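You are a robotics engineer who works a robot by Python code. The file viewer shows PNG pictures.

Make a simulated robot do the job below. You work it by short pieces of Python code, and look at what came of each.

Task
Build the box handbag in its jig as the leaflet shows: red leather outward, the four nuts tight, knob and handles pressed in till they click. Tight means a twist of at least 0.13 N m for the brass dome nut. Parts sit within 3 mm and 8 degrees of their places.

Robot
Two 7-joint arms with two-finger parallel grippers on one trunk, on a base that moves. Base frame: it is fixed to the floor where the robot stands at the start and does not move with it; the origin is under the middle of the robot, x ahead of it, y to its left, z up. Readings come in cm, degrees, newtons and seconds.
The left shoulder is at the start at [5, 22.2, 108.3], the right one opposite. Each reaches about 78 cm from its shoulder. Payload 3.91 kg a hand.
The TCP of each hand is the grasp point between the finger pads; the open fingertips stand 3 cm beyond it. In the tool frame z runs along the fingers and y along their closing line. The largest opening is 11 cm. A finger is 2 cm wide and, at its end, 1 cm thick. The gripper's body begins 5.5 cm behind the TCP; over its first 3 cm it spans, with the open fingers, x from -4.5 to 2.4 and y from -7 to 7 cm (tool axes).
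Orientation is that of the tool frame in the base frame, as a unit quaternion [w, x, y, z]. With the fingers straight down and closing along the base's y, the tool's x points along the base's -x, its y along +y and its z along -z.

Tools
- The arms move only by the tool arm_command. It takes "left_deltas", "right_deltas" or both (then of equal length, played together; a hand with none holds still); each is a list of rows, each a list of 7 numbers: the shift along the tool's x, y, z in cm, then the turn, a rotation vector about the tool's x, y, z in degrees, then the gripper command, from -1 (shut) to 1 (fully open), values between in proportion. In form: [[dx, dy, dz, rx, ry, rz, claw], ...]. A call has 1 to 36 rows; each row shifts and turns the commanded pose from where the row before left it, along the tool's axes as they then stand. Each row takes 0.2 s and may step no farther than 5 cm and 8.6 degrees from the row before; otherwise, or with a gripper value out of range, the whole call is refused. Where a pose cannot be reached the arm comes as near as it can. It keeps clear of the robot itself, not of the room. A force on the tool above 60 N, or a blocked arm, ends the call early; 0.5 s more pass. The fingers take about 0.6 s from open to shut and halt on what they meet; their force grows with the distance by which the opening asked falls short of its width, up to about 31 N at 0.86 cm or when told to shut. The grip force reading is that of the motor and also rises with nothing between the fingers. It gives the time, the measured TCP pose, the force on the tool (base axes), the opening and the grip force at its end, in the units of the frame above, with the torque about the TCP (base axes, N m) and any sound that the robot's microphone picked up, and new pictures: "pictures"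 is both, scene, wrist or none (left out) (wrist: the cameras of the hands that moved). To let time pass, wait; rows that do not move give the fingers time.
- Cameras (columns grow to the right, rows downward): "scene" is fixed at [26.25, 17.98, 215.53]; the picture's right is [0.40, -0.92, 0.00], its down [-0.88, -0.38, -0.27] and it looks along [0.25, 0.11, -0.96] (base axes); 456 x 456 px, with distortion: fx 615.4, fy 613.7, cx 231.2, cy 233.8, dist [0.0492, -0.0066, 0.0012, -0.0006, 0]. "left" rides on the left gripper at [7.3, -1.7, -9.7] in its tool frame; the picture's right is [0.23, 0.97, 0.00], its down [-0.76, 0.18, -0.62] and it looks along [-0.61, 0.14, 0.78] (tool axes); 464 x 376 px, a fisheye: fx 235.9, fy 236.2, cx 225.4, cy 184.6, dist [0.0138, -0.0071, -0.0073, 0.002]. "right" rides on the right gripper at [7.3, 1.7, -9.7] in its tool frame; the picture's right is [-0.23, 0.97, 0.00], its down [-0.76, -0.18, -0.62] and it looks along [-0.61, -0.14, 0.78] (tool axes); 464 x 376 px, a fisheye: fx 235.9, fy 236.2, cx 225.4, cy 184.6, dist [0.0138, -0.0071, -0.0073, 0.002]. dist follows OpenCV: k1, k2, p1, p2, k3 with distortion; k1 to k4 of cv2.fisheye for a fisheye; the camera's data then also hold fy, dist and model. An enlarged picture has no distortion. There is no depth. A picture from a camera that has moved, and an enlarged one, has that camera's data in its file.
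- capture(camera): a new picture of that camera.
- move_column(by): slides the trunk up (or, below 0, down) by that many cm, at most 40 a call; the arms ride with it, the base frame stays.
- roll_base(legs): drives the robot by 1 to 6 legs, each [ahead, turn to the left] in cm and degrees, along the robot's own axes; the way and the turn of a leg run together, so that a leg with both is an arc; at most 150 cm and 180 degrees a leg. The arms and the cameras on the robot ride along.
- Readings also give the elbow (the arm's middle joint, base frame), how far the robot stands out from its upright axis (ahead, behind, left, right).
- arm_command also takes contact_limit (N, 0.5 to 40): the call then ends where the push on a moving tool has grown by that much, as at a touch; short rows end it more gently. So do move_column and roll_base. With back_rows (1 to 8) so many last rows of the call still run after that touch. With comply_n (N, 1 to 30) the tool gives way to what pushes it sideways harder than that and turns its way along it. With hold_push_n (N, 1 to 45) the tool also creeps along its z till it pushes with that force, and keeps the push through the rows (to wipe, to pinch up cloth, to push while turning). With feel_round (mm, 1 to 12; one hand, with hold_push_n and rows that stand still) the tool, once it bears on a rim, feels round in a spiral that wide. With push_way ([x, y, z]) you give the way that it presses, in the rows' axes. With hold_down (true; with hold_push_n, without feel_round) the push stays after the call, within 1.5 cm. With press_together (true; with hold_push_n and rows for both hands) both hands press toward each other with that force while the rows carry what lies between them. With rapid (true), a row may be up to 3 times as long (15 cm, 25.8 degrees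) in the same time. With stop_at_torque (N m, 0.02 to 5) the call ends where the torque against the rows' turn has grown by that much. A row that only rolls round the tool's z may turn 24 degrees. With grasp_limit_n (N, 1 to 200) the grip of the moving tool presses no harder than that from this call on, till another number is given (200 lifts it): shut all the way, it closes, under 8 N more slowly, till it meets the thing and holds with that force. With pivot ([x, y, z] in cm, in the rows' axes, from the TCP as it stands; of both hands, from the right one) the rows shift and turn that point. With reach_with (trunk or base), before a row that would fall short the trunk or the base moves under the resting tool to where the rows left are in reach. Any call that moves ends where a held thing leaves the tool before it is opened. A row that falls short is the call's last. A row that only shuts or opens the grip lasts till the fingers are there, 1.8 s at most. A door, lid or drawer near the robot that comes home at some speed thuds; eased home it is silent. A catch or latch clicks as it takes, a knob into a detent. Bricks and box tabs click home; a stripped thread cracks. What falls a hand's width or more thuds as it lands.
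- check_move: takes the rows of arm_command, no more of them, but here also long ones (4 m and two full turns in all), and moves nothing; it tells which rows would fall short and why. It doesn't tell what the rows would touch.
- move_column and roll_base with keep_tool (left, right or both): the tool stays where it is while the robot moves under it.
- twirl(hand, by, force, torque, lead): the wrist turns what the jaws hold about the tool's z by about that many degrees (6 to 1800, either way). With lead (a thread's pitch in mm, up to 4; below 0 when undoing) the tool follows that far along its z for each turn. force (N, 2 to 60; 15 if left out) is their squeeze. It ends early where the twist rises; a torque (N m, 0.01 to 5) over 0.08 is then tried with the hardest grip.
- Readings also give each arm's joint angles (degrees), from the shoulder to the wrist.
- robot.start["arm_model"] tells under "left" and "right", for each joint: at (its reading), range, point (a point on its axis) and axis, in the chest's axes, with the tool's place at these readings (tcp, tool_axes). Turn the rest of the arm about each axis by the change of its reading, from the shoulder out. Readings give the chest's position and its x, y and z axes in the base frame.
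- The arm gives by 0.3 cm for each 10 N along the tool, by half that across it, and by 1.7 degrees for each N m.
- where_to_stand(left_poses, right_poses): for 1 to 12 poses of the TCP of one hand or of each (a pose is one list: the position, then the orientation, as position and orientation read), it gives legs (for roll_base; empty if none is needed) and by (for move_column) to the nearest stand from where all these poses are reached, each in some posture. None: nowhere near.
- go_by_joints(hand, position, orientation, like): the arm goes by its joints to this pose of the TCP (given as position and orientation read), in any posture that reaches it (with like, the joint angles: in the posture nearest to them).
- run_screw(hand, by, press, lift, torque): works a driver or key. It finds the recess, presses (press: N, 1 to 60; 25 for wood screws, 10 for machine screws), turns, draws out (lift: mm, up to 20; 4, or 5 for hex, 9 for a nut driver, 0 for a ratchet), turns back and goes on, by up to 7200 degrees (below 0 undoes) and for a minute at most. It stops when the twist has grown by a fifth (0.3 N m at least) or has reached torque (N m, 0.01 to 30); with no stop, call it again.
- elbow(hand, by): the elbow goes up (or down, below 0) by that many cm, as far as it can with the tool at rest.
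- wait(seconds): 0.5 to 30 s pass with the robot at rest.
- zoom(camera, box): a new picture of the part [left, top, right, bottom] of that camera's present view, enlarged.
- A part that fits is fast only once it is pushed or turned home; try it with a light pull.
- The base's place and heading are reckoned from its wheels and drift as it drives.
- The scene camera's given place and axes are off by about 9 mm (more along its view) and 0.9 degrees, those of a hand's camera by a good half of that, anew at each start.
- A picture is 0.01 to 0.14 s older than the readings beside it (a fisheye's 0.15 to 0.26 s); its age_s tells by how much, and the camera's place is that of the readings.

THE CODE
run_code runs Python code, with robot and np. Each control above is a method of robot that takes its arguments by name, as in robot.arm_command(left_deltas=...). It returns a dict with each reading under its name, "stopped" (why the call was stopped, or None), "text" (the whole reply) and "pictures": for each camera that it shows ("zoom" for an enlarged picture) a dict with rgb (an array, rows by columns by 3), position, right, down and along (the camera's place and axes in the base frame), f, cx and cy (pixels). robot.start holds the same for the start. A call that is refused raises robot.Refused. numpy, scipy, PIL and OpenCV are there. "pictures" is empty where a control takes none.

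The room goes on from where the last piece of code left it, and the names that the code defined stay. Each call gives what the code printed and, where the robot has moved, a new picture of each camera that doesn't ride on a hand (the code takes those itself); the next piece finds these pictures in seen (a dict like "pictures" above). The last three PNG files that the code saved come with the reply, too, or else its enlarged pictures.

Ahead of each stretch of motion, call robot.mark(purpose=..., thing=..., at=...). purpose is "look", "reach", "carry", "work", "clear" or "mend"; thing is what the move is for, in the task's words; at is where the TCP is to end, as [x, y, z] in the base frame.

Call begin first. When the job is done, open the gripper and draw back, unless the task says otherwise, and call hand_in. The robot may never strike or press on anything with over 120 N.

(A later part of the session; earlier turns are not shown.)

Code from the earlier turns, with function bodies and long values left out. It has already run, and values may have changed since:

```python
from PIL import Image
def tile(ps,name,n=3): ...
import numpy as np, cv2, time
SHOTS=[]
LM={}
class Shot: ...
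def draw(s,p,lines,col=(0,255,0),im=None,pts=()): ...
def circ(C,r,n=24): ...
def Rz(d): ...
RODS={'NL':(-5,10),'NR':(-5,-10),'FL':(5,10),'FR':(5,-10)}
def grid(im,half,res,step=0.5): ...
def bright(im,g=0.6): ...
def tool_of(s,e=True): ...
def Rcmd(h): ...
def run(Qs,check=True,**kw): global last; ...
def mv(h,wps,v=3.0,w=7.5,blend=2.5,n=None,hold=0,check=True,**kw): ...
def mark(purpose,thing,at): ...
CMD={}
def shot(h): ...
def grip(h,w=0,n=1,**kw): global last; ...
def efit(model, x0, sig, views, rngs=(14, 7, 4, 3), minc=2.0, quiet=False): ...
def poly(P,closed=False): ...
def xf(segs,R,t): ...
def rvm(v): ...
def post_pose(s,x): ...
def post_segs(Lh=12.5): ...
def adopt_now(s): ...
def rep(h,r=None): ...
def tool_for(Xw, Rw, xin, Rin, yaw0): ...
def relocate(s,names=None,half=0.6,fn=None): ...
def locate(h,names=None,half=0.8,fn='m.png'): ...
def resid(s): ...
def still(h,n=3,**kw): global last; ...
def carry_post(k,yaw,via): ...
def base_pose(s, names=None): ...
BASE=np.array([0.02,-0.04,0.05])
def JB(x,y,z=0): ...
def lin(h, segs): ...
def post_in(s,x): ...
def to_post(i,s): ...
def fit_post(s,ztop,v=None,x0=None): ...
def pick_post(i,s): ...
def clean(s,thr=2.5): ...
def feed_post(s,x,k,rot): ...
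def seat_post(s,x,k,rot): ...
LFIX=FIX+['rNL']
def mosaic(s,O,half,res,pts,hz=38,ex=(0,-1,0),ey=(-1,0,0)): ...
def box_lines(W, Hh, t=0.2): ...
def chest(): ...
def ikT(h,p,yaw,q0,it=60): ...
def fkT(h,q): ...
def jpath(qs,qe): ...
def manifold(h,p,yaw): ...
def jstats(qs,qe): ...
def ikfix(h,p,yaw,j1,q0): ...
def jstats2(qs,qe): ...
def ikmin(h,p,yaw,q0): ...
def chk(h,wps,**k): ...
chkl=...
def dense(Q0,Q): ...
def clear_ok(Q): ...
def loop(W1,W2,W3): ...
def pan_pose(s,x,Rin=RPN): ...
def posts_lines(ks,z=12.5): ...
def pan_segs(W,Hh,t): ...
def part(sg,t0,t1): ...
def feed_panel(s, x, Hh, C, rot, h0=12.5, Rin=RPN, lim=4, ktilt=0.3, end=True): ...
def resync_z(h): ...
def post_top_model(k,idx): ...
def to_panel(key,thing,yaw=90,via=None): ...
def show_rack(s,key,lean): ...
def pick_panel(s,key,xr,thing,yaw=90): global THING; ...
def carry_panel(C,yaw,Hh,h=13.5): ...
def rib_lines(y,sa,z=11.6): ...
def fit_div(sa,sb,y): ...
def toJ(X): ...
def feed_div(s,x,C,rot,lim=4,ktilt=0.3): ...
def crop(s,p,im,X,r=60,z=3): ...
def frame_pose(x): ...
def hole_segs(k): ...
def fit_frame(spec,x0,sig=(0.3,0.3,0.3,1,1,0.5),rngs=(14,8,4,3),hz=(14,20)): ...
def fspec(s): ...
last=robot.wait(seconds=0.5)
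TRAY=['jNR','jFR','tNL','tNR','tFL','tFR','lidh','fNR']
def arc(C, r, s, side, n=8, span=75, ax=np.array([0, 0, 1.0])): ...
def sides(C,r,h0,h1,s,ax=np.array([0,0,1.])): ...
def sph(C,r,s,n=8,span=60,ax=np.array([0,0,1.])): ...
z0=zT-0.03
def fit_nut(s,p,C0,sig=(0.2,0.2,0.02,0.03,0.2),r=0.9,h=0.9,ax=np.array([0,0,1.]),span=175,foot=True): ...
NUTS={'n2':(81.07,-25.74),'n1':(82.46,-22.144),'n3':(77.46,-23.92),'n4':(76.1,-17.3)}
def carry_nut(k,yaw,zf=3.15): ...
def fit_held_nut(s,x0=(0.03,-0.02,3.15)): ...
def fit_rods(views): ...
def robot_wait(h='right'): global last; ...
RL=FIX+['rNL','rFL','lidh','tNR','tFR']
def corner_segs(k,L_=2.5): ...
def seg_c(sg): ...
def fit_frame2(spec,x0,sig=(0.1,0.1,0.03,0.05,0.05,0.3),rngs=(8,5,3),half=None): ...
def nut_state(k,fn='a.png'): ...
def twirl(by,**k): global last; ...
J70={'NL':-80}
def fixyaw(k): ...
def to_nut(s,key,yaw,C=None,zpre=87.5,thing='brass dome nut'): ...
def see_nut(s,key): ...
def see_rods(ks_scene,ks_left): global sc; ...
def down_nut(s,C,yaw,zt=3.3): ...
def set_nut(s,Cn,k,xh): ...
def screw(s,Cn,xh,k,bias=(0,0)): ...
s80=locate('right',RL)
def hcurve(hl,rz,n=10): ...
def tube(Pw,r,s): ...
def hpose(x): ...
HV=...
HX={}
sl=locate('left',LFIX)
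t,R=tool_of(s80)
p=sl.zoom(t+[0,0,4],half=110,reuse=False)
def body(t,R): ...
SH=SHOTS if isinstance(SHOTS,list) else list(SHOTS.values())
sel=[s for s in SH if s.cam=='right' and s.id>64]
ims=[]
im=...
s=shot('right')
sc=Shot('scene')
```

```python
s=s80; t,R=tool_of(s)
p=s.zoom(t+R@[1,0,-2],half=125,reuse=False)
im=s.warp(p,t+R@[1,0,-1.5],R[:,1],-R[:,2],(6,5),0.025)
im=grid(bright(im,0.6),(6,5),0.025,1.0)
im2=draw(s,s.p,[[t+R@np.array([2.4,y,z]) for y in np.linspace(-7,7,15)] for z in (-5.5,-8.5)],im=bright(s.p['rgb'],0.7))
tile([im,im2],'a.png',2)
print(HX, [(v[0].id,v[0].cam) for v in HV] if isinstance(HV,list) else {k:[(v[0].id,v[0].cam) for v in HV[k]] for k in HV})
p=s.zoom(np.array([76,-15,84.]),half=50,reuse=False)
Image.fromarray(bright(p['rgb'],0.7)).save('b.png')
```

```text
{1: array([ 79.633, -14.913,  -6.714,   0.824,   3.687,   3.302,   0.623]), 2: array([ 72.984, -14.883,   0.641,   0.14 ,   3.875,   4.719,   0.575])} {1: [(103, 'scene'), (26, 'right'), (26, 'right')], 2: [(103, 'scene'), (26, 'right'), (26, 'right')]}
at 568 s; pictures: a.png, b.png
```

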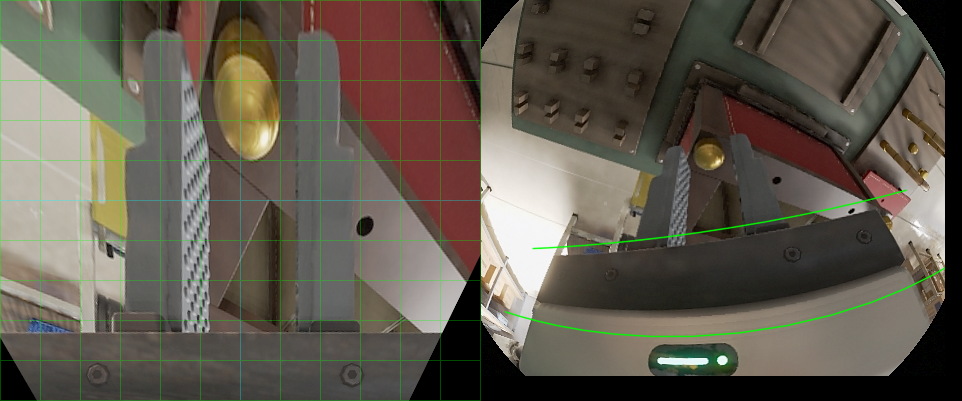

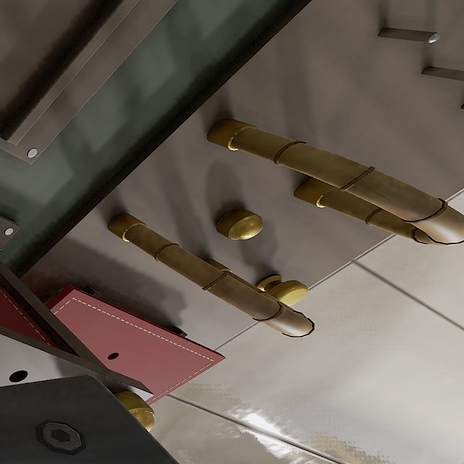

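```python
ims=[]; PP={}
for s in (s80,sl):
    t,R=tool_of(s)
    for y in (-6.3,6.3):
        p=s.zoom(t+R@[2.2,y,-6.3],half=45,reuse=False); PP[(s.cam,y)]=(s,p)
        ims.append(bright(p['rgb'],0.6))
tile(ims,'a.png',2)
```

```text
at 568 s; pictures: a.png
```

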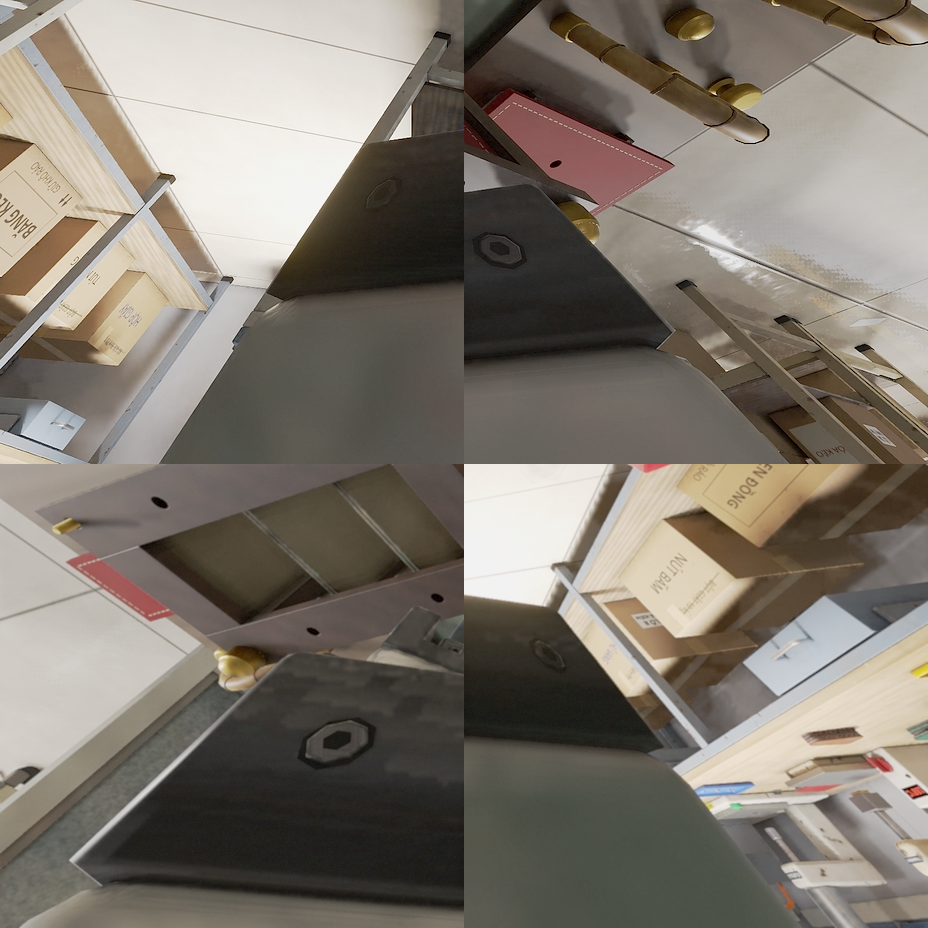

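```python
def rayT(key,uv):
    s,p=PP[key]; t,R=tool_of(s); o=s.pose()[1]; X=s.onz(p,uv,o[2]-5); X=np.ravel(X); d=X-o
    return R.T@(o-t),R.T@d/np.linalg.norm(d)
def tri(rs):
    A=sum(np.eye(3)-np.outer(d,d) for o,d in rs); b=sum((np.eye(3)-np.outer(d,d))@o for o,d in rs); X=np.linalg.solve(A,b)
    return np.round(X,2),np.round([np.linalg.norm(np.cross(X-o,d)) for o,d in rs],3)
for nm,y,ur,ul in [('corner-',-6.3,(364,145),(284,656-464)),('screw-',-6.3,(381,193),(337,744-464)),('back-',-6.3,(267,291),(70,860-464)),('corner+',6.3,(534-464,185),(556-464,611-464)),('screw+',6.3,(499-464,250),(549-464,655-464)),('back+',6.3,(674-464,332),(664-464,746-464))]:
    print(nm,tri([rayT(('right',y),ur),rayT(('left',y),ul)]))
print(rayT(('right',6.3),(200,200))[0],rayT(('left',6.3),(200,200))[0])
```

```text
corner- (array([ 2.32, -5.45, -5.88]), array([0.014, 0.014]))
screw- (array([ 2.5 , -4.44, -6.78]), array([0.004, 0.004]))
back- (array([ 2.38, -5.38, -7.73]), array([0.02, 0.02]))
corner+ (array([ 2.26,  5.5 , -5.85]), array([0.003, 0.003]))
screw+ (array([ 2.34,  4.58, -6.69]), array([0.016, 0.016]))
back+ (array([ 2.28,  5.49, -7.71]), array([0.019, 0.019]))
[ 7.48   1.44  -9.903] [ 6.697 -1.73  -9.376]
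at 568 s; pictures: none, as the robot has not moved
```

```python
a=SH[78].p['rgb'][110:270,0:130]; b=SH[41].p['rgb'][0:130,330:464]; c=SH[82].p['rgb'][110:270,0:130]
ims=[cv2.resize(bright(i,0.7),None,fx=3,fy=3,interpolation=cv2.INTER_CUBIC) for i in (a,b)]
print(len(SH[78].z),len(SH[82].z),len(SH[41].z))
sc=Shot('scene'); t,R=tool_of(s80)
p=sc.zoom(t+[0,0,6],half=38,reuse=False)
ims.append(draw(sc,p,body(t,R),im=bright(p['rgb'],0.7)))
tile(ims,'a.png',3)
```

```text
9 11 13
at 568 s; pictures: a.png
```

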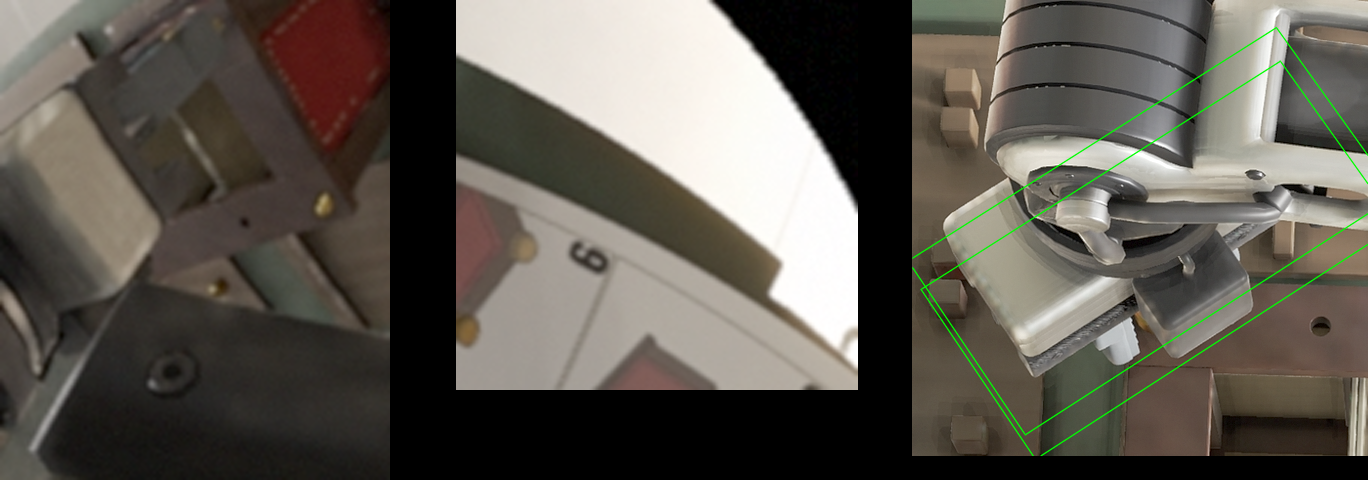

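```python
s=s80
p=s.zoom(np.r_[NUTS['n4'],z0+0.7],half=14,reuse=False)
xn,im=fit_nut(s,p,np.r_[NUTS['n4'],z0],sig=(0.2,0.2,0.02,0.005,0.01),r=0.908,span=80); print(xn)
p=s.zoom(np.array([76,-15,84.]),half=50,reuse=False)
def hlines(a,b,s,hl=3.875,rz=4.72):
    return tube(np.array([a,b,z0])+hcurve(hl,rz,16),0.575,s)
im2=draw(s,p,hlines(72.98,-14.88,s)+hlines(79.45,-14.9,s),im=bright(p['rgb'],0.7))
tile([im[0],im2],'a.png',2)
print(chkl('right',[((67.4,17.8,101.5),-144),((76.1,-17.3,98),0),((76.1,-17.3,82.3),0),((76.1,-17.3,100),0),(JB(-5,-10,18.3),0),(JB(-5,-10,16.5),0)]))
print(J70, last['right_joint angles'])
```

```text
fit [ 76.15  -17.454  78.989   0.908   0.905] sd [0.011 0.031 0.02  0.005 0.008] n [49]
[ 76.15  -17.454  78.989   0.908   0.905]
every row is in reach
{'NL': -80, 'FR': -107, 'NR': -84, 'FL': -100} [100.2, -4.7, -87.9, 80.2, -79.9, 93.3, 49.3]
at 568 s; pictures: scene, a.png
```

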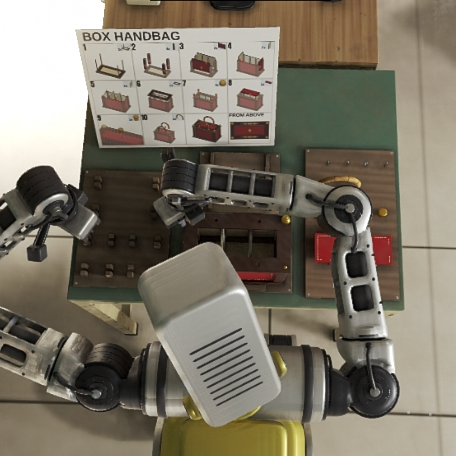

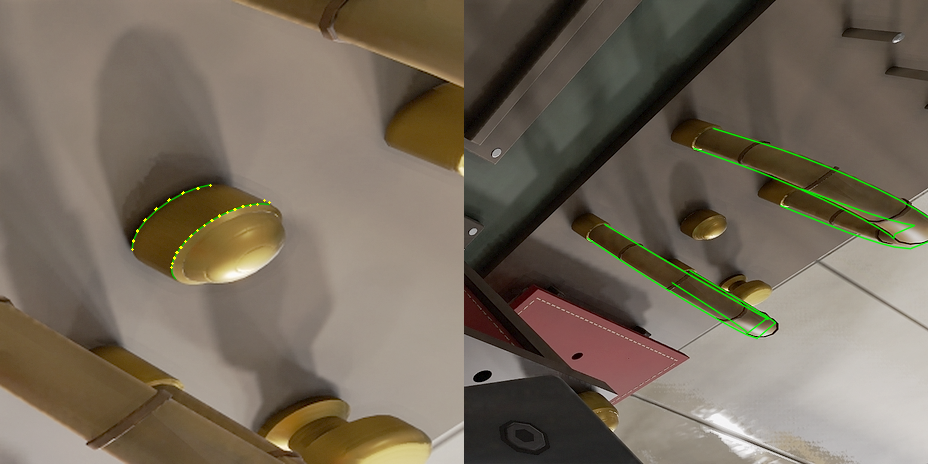

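```python
NUTS['n4']=(76.15,-17.45); THING='brass dome nut'
adopt_now(s80); p0=CMD['right']['p'].copy(); G=np.r_[NUTS['n4'],85.5]; d=(p0-G)[:2]; d/=np.linalg.norm(d)
mark('reach',THING,G)
mv('right',[(np.r_[p0[:2],101.5],None,None,(0,0,0)),(np.r_[G[:2]+2*d,100],0,2.9),(np.r_[G[:2],93.5],),(G,)],v=3.4,w=8.2,blend=4,hold=2)
s81=locate('right',TRAY+['jNL','jFL','fNL','ph1','ph2','ph3','ph4'][:3]); clean(s81)
xn=see_nut(s81,'n4')
```

```text
R t=573.2 p [ 75.78 -17.59  85.6 ] yaw -0.4 tilt [0.1 0.1] F [-0.5 -0.8 -0.8] M [ 0.01  0.01 -0.02] w 2.87 gf 0.1 q [  81   51  -86   97  -96   88 -134] []
n 2 res [0.2 0.3]
shot 109 tool at [ 75.895 -17.519  85.504] yaw -0.34 tilt [0.082 0.007] | minus cmd [-0.255 -0.069  0.004] -0.34 [0.082 0.007]
fit [ 76.162 -17.357  78.986   0.908   0.9  ] sd [0.012 0.009 0.02  0.005 0.01 ] n [26]
at 573 s; pictures: scene, a.png
```

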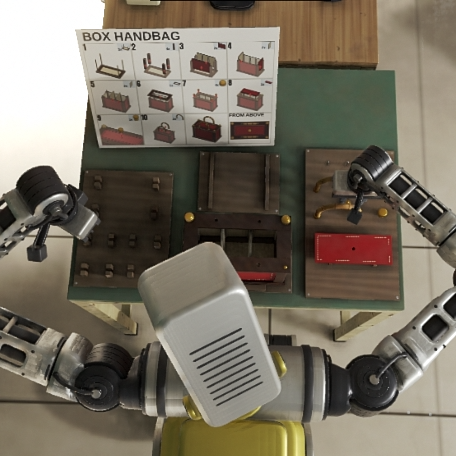

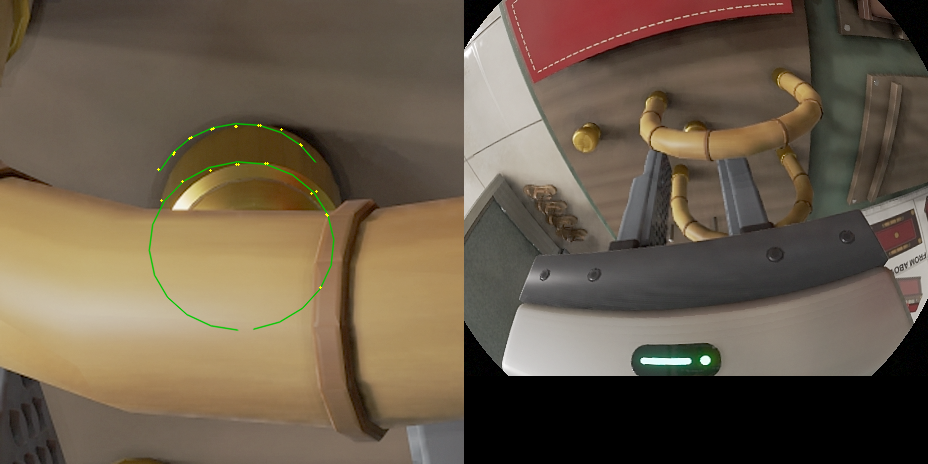

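```python
KV=[(s81,s81.zoom(np.array([74.0,-25.35,79.9]),half=22,reuse=False))]
HF=[(s81,s81.zoom(np.array([73,-10.4,80.5]),half=26,reuse=False)),(s81,s81.zoom(np.array([73,-19.4,80.5]),half=26,reuse=False))]
see_rods(['NR'],[])
tile([bright(v[1]['rgb'],0.7) for v in KV+HF],'c.png',3)
print(BASE)
down_nut(s81,xn,0,zt=3.3)
```

```text
n 7 res [0.1 0.1 0.1 0.2 0.3 0.4 3. ]
shot 111 tool at [ 60.747  37.084 108.841] yaw -29.81 tilt [-0.249 -0.316] | minus cmd [-0.253  0.084 -0.159] 0.19 [-0.249 -0.316]
fit [ 0.028  0.054 -0.031] sd [0.032 0.018 0.181] n [10]
[ 0.028  0.054 -0.031]
R t=574.2 p [ 76.01 -17.29  84.21] yaw 0.1 tilt [ 0.1 -0. ] F [ 0.2 -0.6  0.4] M [ 0.03  0.02 -0.02] w 2.87 gf 0.1 q [  80   50  -86   96  -97   87 -134] []
fit [ 76.187 -17.293  79.003   0.909   0.9  ] sd [0.037 0.008 0.081 0.004 0.008] n [37]
nut foot in tool frame [-0.019  0.119  5.198]
Traceback (most recent call last):
  File "code141", line 6, in <module>
    down_nut(s81,xn,0,zt=3.3)
    ~~~~~~~~^^^^^^^^^^^^^^^^^
  File "code121", line 9, in down_nut
    assert nn>25 and np.hypot(*xi[:2])<0.45,'nut not where expected'
           ^^^^^^^^^^^^^^^^^^^^^^^^^^^^^^^^
AssertionError: nut not where expected
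at 574 s; pictures: scene, c.png, a.png
```

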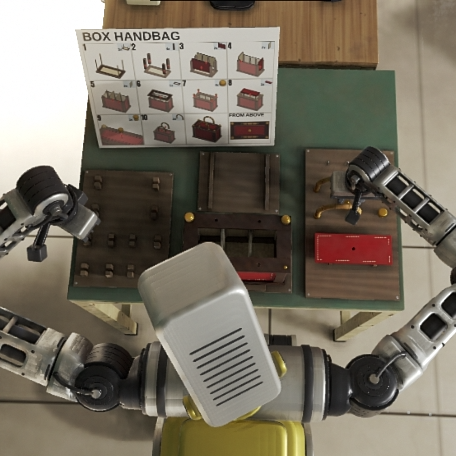

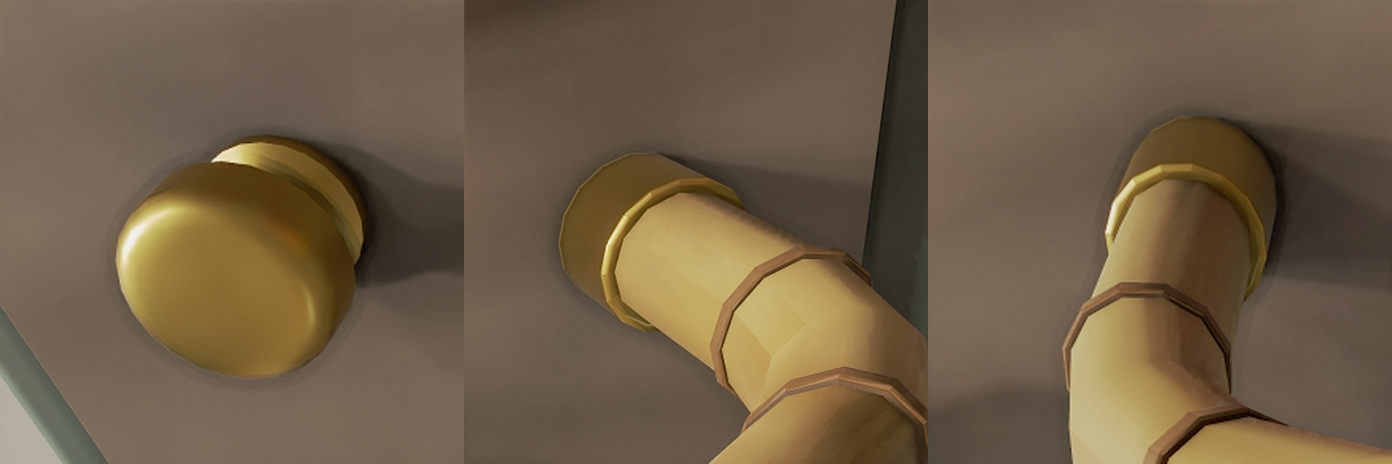

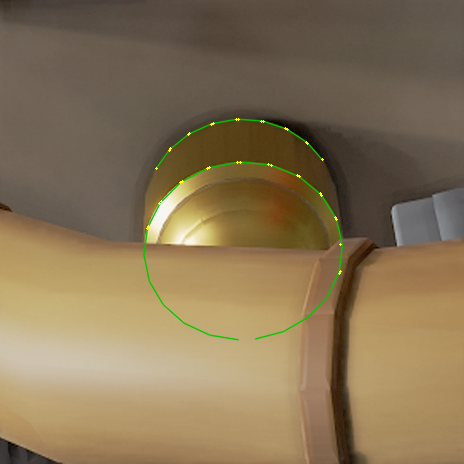

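```python
xi=np.array([-0.019,0.119,5.198]); R=Rcmd('right'); zt=3.3
dxy=R@np.r_[xi[:2],0]; G=CMD['right']['p']+np.r_[dxy[:2],-(xi[2]-zt)]
mark('reach',THING,G)
Q=lin('right',[(G+[0,0,0.6],None,2.8,None,0.4),(G,None,None,None,0.25)])
run({'right':Q},contact_limit=3); assert not last['stopped']
grip('right',0); assert 1.5<last['right_grip_width']<1.9
s=shot('right'); Image.fromarray(bright(s.p['rgb'],0.7)).save('a.png')
```

```text
R t=576.0 p [ 76.24 -17.29  82.29] yaw 0.1 tilt [ 0.1 -0. ] F [ 0.2 -0.1  0.2] M [-0.02  0.01 -0.02] w 2.87 gf 0.1 q [  78   50  -87   94  -98   84 -135] []
R t=576.6 p [ 76.24 -17.28  82.3 ] yaw 0.1 tilt [ 0.1 -0. ] F [ 0.2 -0.3 -0.2] M [0.04 0.03 0.  ] w 1.64 gf 30.8 q [  78   50  -87   94  -98   84 -135] []
at 577 s; pictures: scene, a.png
```

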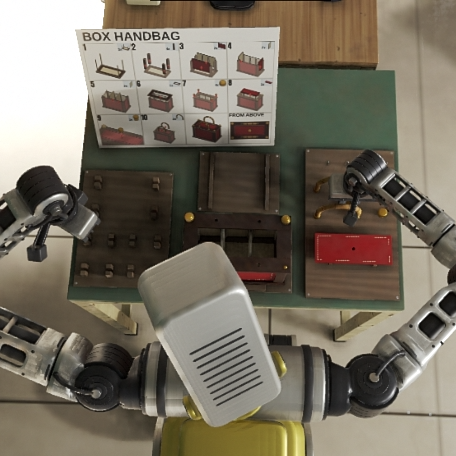

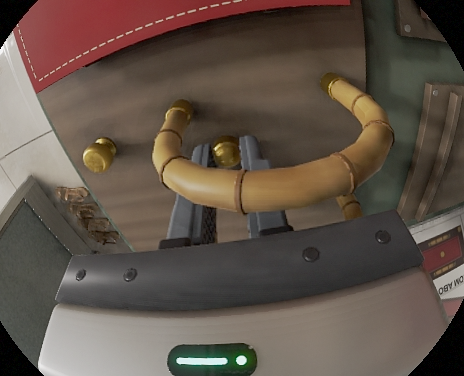

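```python
KV.append((s,s.zoom(np.array([74.0,-25.35,79.9]),half=26,reuse=False)))
p0=CMD['right']['p'].copy(); tg=JB(*RODS['NR'],14.1+0.9+3.3); d=(tg-p0)[:2]; d/=np.linalg.norm(d)
mark('carry',THING,tg)
mv('right',[(p0+[0,0,15],),(np.r_[p0[:2]+8*d,100.5],),(np.r_[tg[:2],100.5],0),(tg,)],v=3.4,w=8.2,blend=4,hold=2)
s82=locate('right',RL); clean(s82); xh,Cn,ims=fit_held_nut(s82,(0.05,-0.02,3.25))
print(toJ(Cn)[0]-np.r_[RODS['NR'],14.1])
im=draw(s82,s82.p,[circ(JB(*RODS['NR'],14.1),0.25)],im=bright(s82.p['rgb'],0.7))
tile(ims+[im,bright(KV[-1][1]['rgb'],0.7)],'a.png',3)
```

```text
R t=579.9 p [57.47 -2.04 98.21] yaw 0.1 tilt [0.1 0.1] F [ 0.1 -0.1  0.6] M [0.05 0.04 0.  ] w 1.64 gf 31.4 q [102  36 -82 131 -73  95 -83] []
n 7 res [0.2 0.2 0.3 0.3 0.3 0.4 7.8]
shot 114 tool at [57.506 -2.061 98.282] yaw 0.07 tilt [0.093 0.039] | minus cmd [ 0.004  0.114 -0.042] 0.07 [0.069 0.037]
fit [ 0.143 -0.018  3.228] sd [0.017 0.005 0.031] n [48]
[-0.141  0.101  0.93 ]
at 580 s; pictures: scene, a.png
```

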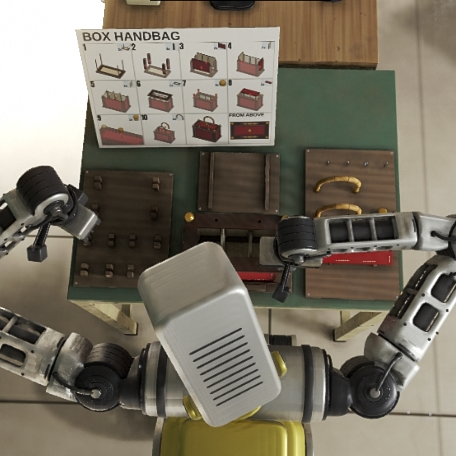

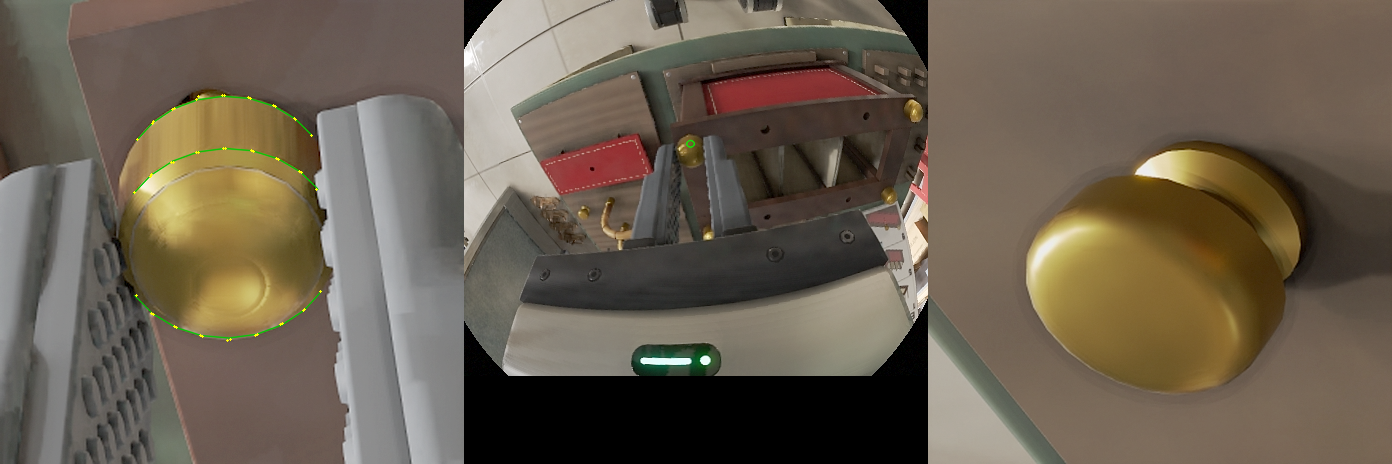

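```python
s83,Cn,xh=set_nut(s82,Cn,'NR',xh)
```

```text
R t=581.0 p [57.67 -2.18 97.78] yaw 0.1 tilt [ 0.1 -0. ] F [ 0.8 -0.3 -0.7] M [-0.01  0.01  0.01] w 1.64 gf 31.3 q [101  36 -82 131 -74  94 -84] []
n 6 res [0.1 0.1 0.1 0.2 0.4 0.5]
shot 115 tool at [57.754 -2.156 97.761] yaw 0.08 tilt [ 0.076 -0.029] | minus cmd [0.107 0.005 0.11 ] 0.01 [ 0.029 -0.049]
fit [ 0.15  -0.017  3.215] sd [0.018 0.006 0.033] n [48]
need [-0.104 -0.006 -0.423]
R t=583.2 p [57.58 -2.2  96.89] yaw -0.0 tilt [ 0.1 -0. ] F [-0.1  0.8  1.3] M [ 0.02  0.01 -0.04] w 1.64 gf 31.5 q [100  36 -83 132 -75  94 -84] ["stopped in row 9 (right hand): the force on the tool changed by as much as was asked; the commanded pose now lies on the row's line, as far along as t"]
R t=583.8 p [57.58 -2.2  96.89] yaw -0.0 tilt [ 0.1 -0. ] F [-0.4  0.1 -0.7] M [ 0.    0.   -0.01] w 1.64 gf 31.1 q [100  36 -83 132 -75  94 -84] []
n 6 res [0.1 0.1 0.1 0.1 0.1 0.2]
shot 116 tool at [57.711 -2.232 96.83 ] yaw 0.05 tilt [-0.019 -0.   ] | minus cmd [ 0.158 -0.065  0.351] -0.02 [-0.065 -0.02 ]
fit [ 0.146 -0.009  3.225] sd [0.017 0.005 0.031] n [48]
nut foot [ 0.063 -0.068 13.581]
at 584 s; pictures: scene, a.png
```

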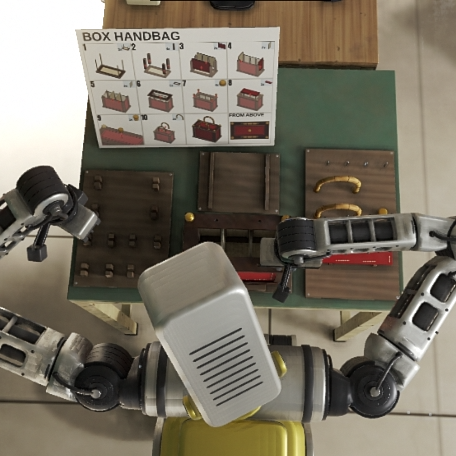

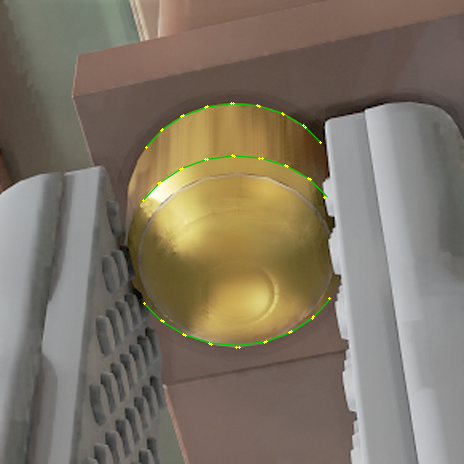

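```python
s84=screw(s83,Cn,xh,'NR')
```

```text
R t=584.8 p [57.5  -2.22 96.79] yaw -0.0 tilt [ 0.1 -0. ] F [ 0.3 -0.6  0.6] M [ 0.04 -0.01  0.02] w 2.62 gf 0.0 q [100  36 -83 132 -75  94 -83] []
R t=645.3 p [57.53 -2.13 96.63] yaw 79.5 tilt [0. 0.] F [-0.9 -0.2  0.1] M [ 0.    0.01 -0.03] w 2.82 gf 0.1 q [ 151   20 -134  132  -46   50  172] ['fingers rolled: 1180.0', 'strokes: 7']
['fingers rolled: 1180.0', 'strokes: 7']
R t=645.8 p [57.53 -2.13 96.62] yaw -280.5 tilt [-0.1  0.1] F [-0.5 -0.1  0.7] M [ 0.01 -0.05  0.04] w 2.82 gf 0.0 q [ 151   20 -134  132  -46   50  172] []
n 5 res [0.2 0.2 0.5 0.5 0.6]
shot 117 tool at [57.559 -2.212 96.547] yaw -280.46 tilt [-0.182  0.103] | minus cmd [-0.006  0.029 -0.083] 0.02 [-0.164  0.103]
fit [ 0.006 -0.015  3.189] sd [0.017 0.005 0.03 ] n [48]
nut foot [ 0.065 -0.057 13.334]
at 646 s; pictures: scene, a.png
```

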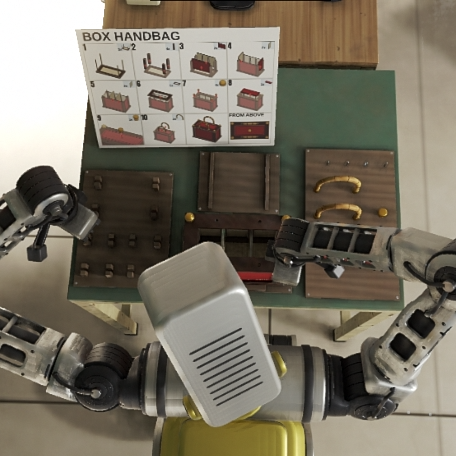

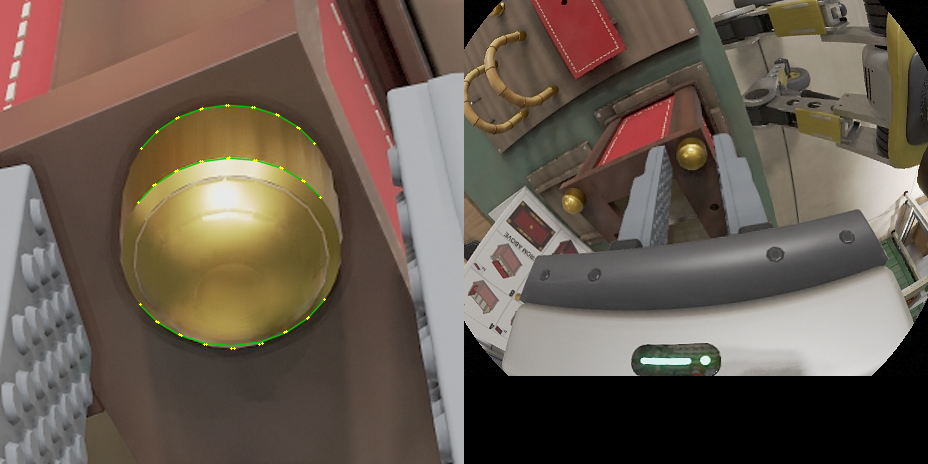

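```python
mark('work',THING,CMD['right']['p']+[0,0,-0.1])
twirl(700,lead=0.8,force=15,torque=0.18)
robot_wait(); s85=locate('right',RL); clean(s85); xh,Cn,ims=fit_held_nut(s85,(0,0,3.17)); print('nut foot',toJ(Cn)[0]-np.r_[RODS['NR'],0]); tile(ims+[bright(s85.p['rgb'],0.7)],'a.png',2)
```

```text
R t=677.3 p [57.32 -2.25 96.47] yaw -139.8 tilt [-0.2  0.5] F [-0.1  0.2 -0.1] M [-0.01  0.   -0.04] w 2.74 gf 0.2 q [ 121   35 -105  132  -68   77   51] ['fingers rolled: 210.0', 'strokes: 4', 'stopped: the twist at the wrist rose to the torque asked for']
['fingers rolled: 210.0', 'strokes: 4', 'stopped: the twist at the wrist rose to the torque asked for']
R t=677.8 p [57.32 -2.25 96.47] yaw -139.8 tilt [-0.2  0.5] F [-0.6 -0.7 -0.8] M [ 0.01 -0.    0.01] w 2.74 gf 0.1 q [ 121   35 -105  132  -68   77   51] []
n 3 res [ 0.1  0.2 14.7]
shot 118 tool at [57.545 -2.308 96.475] yaw -139.82 tilt [-0.374  0.592] | minus cmd [-0.021 -0.067  0.005] 0.03 [-0.356  0.592]
fit [-0.003 -0.015  3.167] sd [0.018 0.006 0.031] n [48]
nut foot [-0.003 -0.144 13.285]
at 678 s; pictures: scene, a.png
```

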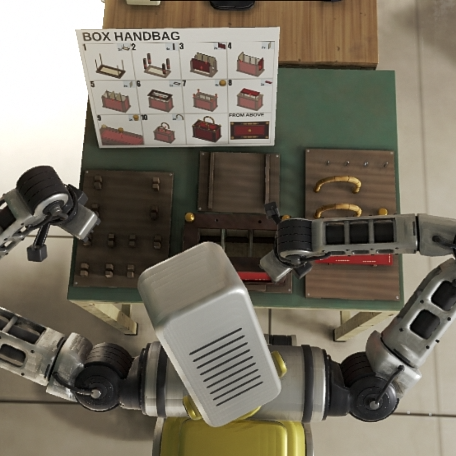

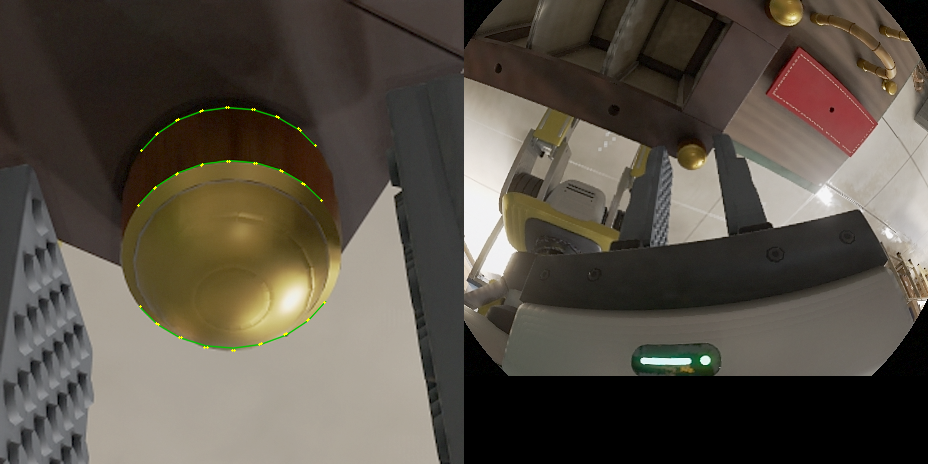

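```python
print(CMD['right'], last['right_joint angles'])
sc=Shot('scene')
ims=[robot.zoom(camera='scene',box=b)['pictures']['zoom']['rgb'] for b in ([222,66,280,124],[88,100,146,158],[132,100,190,158],[178,100,236,158],[222,100,280,158])]
ims.append(bright(s85.zoom(LM['lidh']['X'],half=70,reuse=False)['rgb'],0.7))
tile(ims,'a.png',3)
```

```text
{'p': array([57.566, -2.241, 96.47 ]), 'yaw': np.float64(-139.84941663420523), 'tilt': array([-0.019, -0.   ,  0.   ]), 'w': 2.74} [121.4, 34.8, -105.1, 131.9, -67.5, 76.6, 50.7]
at 678 s; pictures: a.png
```

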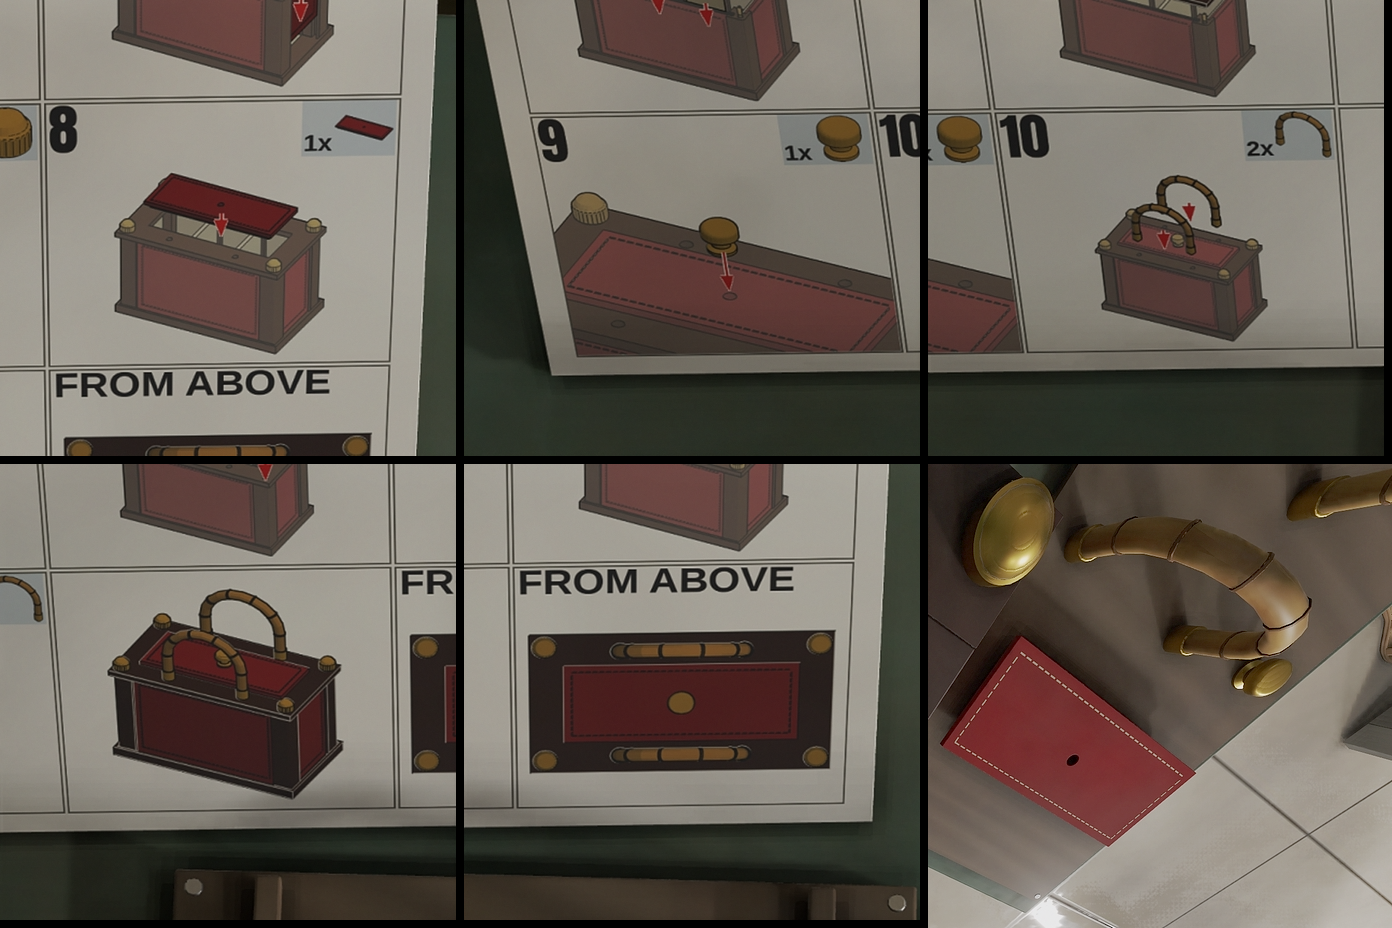

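```python
Lh=LM['lidh']['X']
ims=[]
for X in (Lh+[3.4,8.5,0],Lh+[-3.4,8.5,0]):
    ims.append(bright(s85.zoom(X,half=16,reuse=False)['rgb'],0.55))
ims.append(cv2.resize(bright(s82.p['rgb'][110:215,60:200],0.6),None,fx=3.3,fy=3.3,interpolation=cv2.INTER_CUBIC))
tile(ims,'a.png',3)
print(s85.pose()[1])
for s in SH:
    if s.cam=='right' and s.sees(Lh):
        c=s.pose()[1]; d=c-Lh; el=np.degrees(np.arcsin(d[2]/np.linalg.norm(d)))
        if el<45: print(s.id,np.round(c,1),round(el),round(np.linalg.norm(d)),np.round(s.px(Lh,s.p)[0]))
```

```text
[ 64.29    1.482 106.284]
5 [ 88.1  -5.8 106.3] 44 36 [ 88. 170.]
6 [ 87.7  -5.9 100.1] 36 32 [ 70. 197.]
7 [ 59.1  24.3 116.3] 39 56 [289. 226.]
9 [ 59.3  25.  115.4] 38 56 [290. 232.]
10 [ 59.3  25.  115.4] 38 56 [290. 232.]
11 [ 59.4  24.9 114. ] 37 55 [292. 235.]
13 [ 59.3  24.6 114.1] 37 55 [293. 237.]
14 [ 59.4  24.8 114.2] 37 55 [291. 233.]
15 [ 59.4  24.9 114. ] 37 55 [292. 234.]
17 [ 59.6  24.8 105.9] 30 50 [300. 264.]
18 [ 59.3  24.8 101. ] 25 48 [302. 285.]
20 [ 87.8 -10.4 100.3] 38 31 [ 52. 170.]
21 [ 74.4  16.1 116.2] 44 50 [422.  70.]
22 [ 74.4  16.  114.3] 43 49 [428.  76.]
27 [ 88.  -15.  100.1] 39 30 [ 31. 138.]
34 [ 50.2  -0.3 101.2] 41 31 [108. 200.]
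77 [ 49.9  19.2 108.2] 34 49 [ 47. 192.]
80 [ 50.1  19.5 107.1] 33 48 [ 43. 195.]
83 [ 50.1  19.3 106.6] 32 48 [ 42. 197.]
86 [ 84.7 -27.   97.3] 37 27 [223. 244.]
89 [ 84.4 -26.5  94.2] 32 25 [225. 265.]
94 [ 89.8 -24.3  97.1] 32 30 [241. 263.]
97 [ 89.8 -24.3  94.5] 28 29 [242. 282.]
98 [ 74.8  16.3 108.4] 37 45 [453.  87.]
99 [ 74.9  16.3 107.6] 36 45 [454.  89.]
100 [ 74.8  16.4 106.7] 35 44 [458.  91.]
102 [ 74.4  21.1 106.4] 32 48 [401. 201.]
106 [ 74.5  21.1 106.4] 32 48 [401. 201.]
at 678 s; pictures: a.png
```

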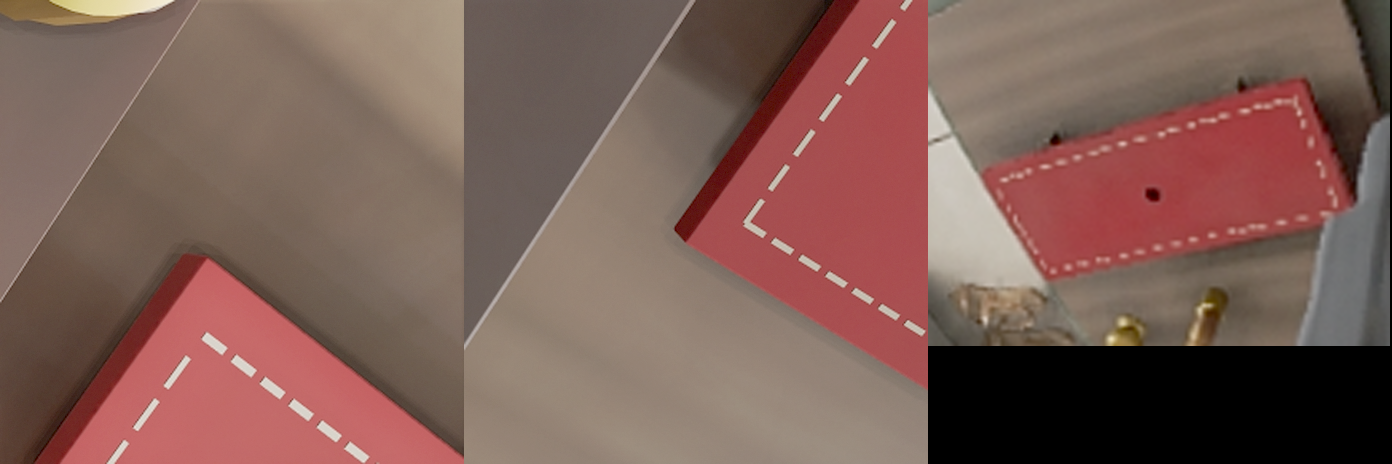

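```python
def lid_segs(hw,hl,th,s,O,Rl):
    P=[(-hw,-hl,0),(hw,-hl,0),(hw,hl,0),(-hw,hl,0)]; segs=poly(np.array(P),True)
    c=Rl.T@(s.pose()[1]-O)
    for i in range(4):
        a,b=np.array(P[i]),np.array(P[(i+1)%4]); n=(a+b)/2; 
        if (c-n)@(n/np.linalg.norm(n))>3: segs.append((a-[0,0,th],b-[0,0,th]))
    return xf(segs,Rl,O)
def cached(s,X,maxf=None):
    # stored enlarged pictures of shot s that hold X
    out=[]
    for p in (s.z.values() if isinstance(s.z,dict) else s.z):
        p=p if isinstance(p,dict) else p[-1]
        try: uv=s.px(X,p)[0]
        except Exception as e: continue
        if (uv>20).all() and (uv<440).all(): out.append(p)
    return out
print(type(s80.z), [(s.id,len(cached(s,Lh+[3.4,0,0])),len(cached(s,Lh+[0,8.5,0])),len(cached(s,Lh+[0,-8.5,0]))) for s in SH if len(cached(s,Lh+[3.4,0,0]))+len(cached(s,Lh+[0,8.5,0]))+len(cached(s,Lh+[0,-8.5,0]))])
```

```text
<class 'list'> [(0, 1, 1, 0), (1, 1, 2, 0), (2, 1, 0, 1), (3, 1, 2, 1), (4, 0, 1, 0), (5, 1, 1, 1), (6, 2, 0, 1), (7, 1, 2, 1), (8, 0, 2, 0), (9, 0, 1, 0), (10, 0, 1, 0), (11, 0, 1, 0), (12, 0, 2, 0), (13, 0, 1, 0), (14, 0, 1, 0), (15, 0, 1, 0), (16, 0, 1, 0), (17, 0, 1, 0), (18, 0, 1, 0), (19, 1, 2, 0), (20, 1, 0, 0), (21, 0, 1, 0), (22, 0, 1, 0), (23, 0, 1, 0), (24, 0, 1, 0), (25, 0, 1, 0), (26, 2, 1, 1), (27, 1, 1, 1), (31, 1, 0, 1), (32, 1, 1, 1), (33, 1, 0, 0), (34, 1, 0, 0), (35, 0, 1, 0), (38, 1, 1, 0), (40, 1, 1, 0), (41, 1, 1, 0), (42, 1, 1, 0), (44, 1, 1, 0), (46, 1, 3, 1), (47, 1, 1, 0), (49, 1, 1, 1), (50, 1, 1, 0), (52, 1, 1, 0), (53, 1, 1, 2), (54, 1, 1, 0), (56, 1, 2, 2), (57, 1, 1, 0), (59, 1, 1, 0), (61, 1, 1, 0), (65, 1, 1, 0), (67, 1, 1, 0), (69, 2, 1, 0), (70, 1, 0, 0), (71, 1, 0, 1), (72, 0, 1, 0), (77, 1, 1, 2), (78, 0, 1, 0), (80, 2, 2, 1), (82, 2, 3, 1), (83,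 1, 1, 1), (86, 1, 0, 1), (88, 0, 1, 0), (90, 1, 0, 1), (91, 1, 0, 0), (92, 1, 0, 1), (93, 1, 0, 1), (96, 0, 1, 0), (98, 1, 2, 0), (99, 1, 2, 0), (100, 1, 2, 0), (102, 4, 4, 4), (103, 1, 0, 0), (104, 1, 1, 1), (105, 2, 3, 2), (109, 0, 3, 0), (111, 0, 1, 0), (114, 1, 0, 0), (115, 1, 0, 0), (116, 1, 0, 0), (118, 2, 2, 2)]
at 678 s; pictures: none, as the robot has not moved
```

```python
ims=[]
for i,X in [(5,Lh+[3.4,0,0]),(6,Lh+[3.4,0,0]),(27,Lh+[3.4,0,0]),(34,Lh+[0,0,0]),(26,Lh+[3.4,0,0]),(102,Lh+[3.4,0,0])]:
    c=cached(SH[i],X)
    if c:
        p=max(c,key=lambda p:p['f']); im=bright(p['rgb'],0.55).copy(); cv2.putText(im,str(i),(3,30),0,0.8,(0,255,0),2); ims.append(im)
tile(ims,'a.png',3)
```

```text
at 678 s; pictures: a.png
```

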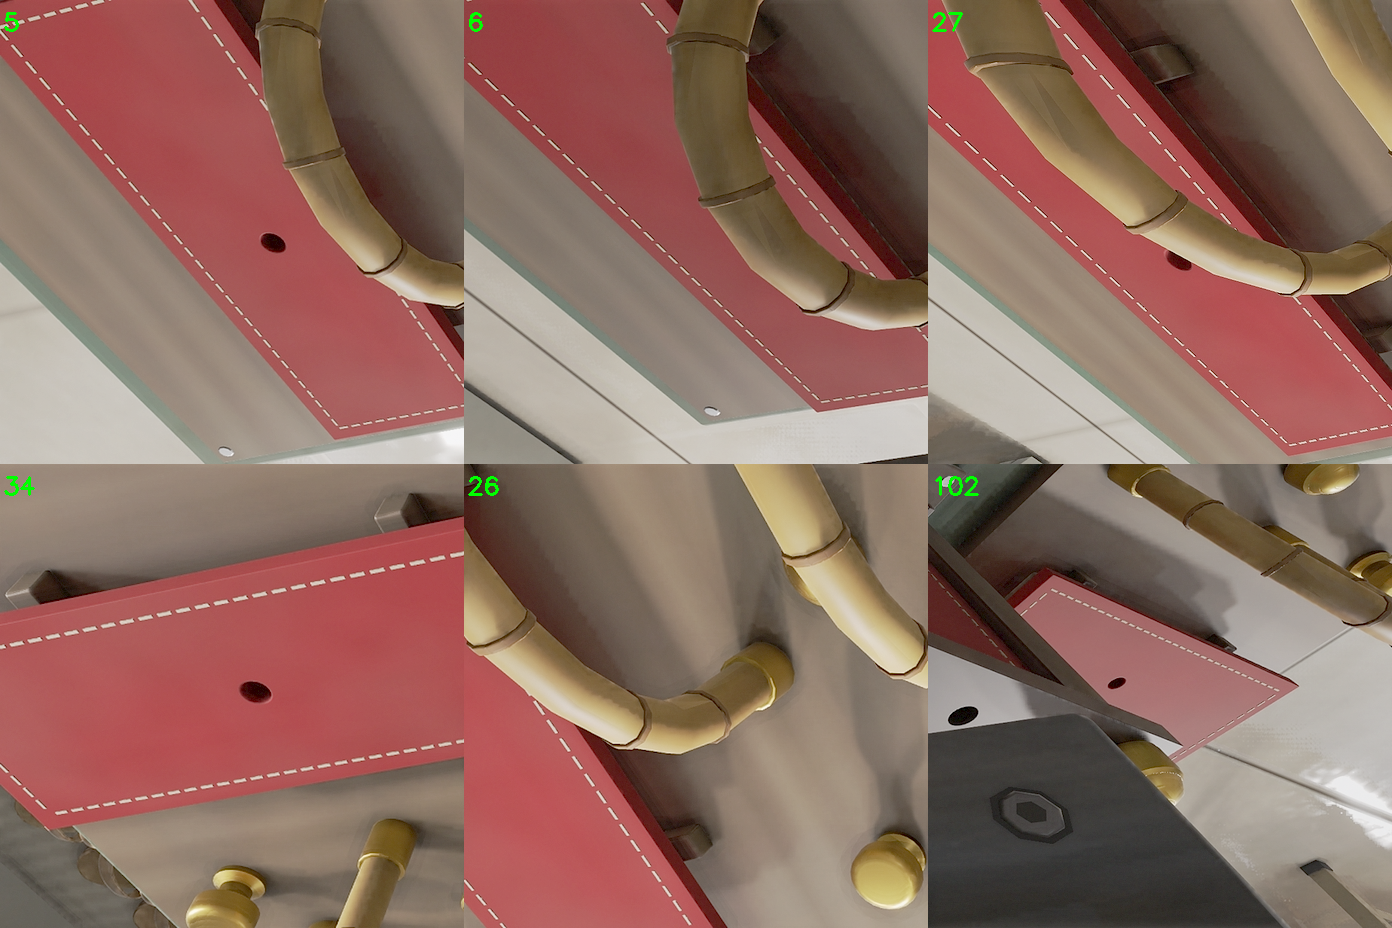

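```python
vs=[(s85,s85.zoom(Lh+[0,4.5,0],half=42,reuse=False)),(s85,s85.zoom(Lh+[0,-4.5,0],half=36,reuse=False)),(SH[34],max(cached(SH[34],Lh),key=lambda p:p['f'])),(SH[27],max(cached(SH[27],Lh+[3.4,0,0]),key=lambda p:p['f'])),(SH[5],max(cached(SH[5],Lh+[3.4,0,0]),key=lambda p:p['f'])),(SH[6],max(cached(SH[6],Lh+[3.4,0,0]),key=lambda p:p['f']))]
def model(x,i): return lid_segs(x[4],x[5],x[6],vs[i][0],x[:3],Rz(x[3]))
xL,ims=efit(model,np.r_[Lh,0,3.45,8.6,0.45],[0.05,0.05,0.05,3,0.2,0.2,0.2],vs,rngs=(14,9,5,3))
tile(ims,'a.png',3)
```

```text
fit [ 64.877 -18.396  81.152   0.214   3.545   8.553   0.003] sd [0.004 0.008 0.006 0.043 0.005 0.007 0.009] n [89, 57, 88, 97, 66, 72]
at 678 s; pictures: a.png
```

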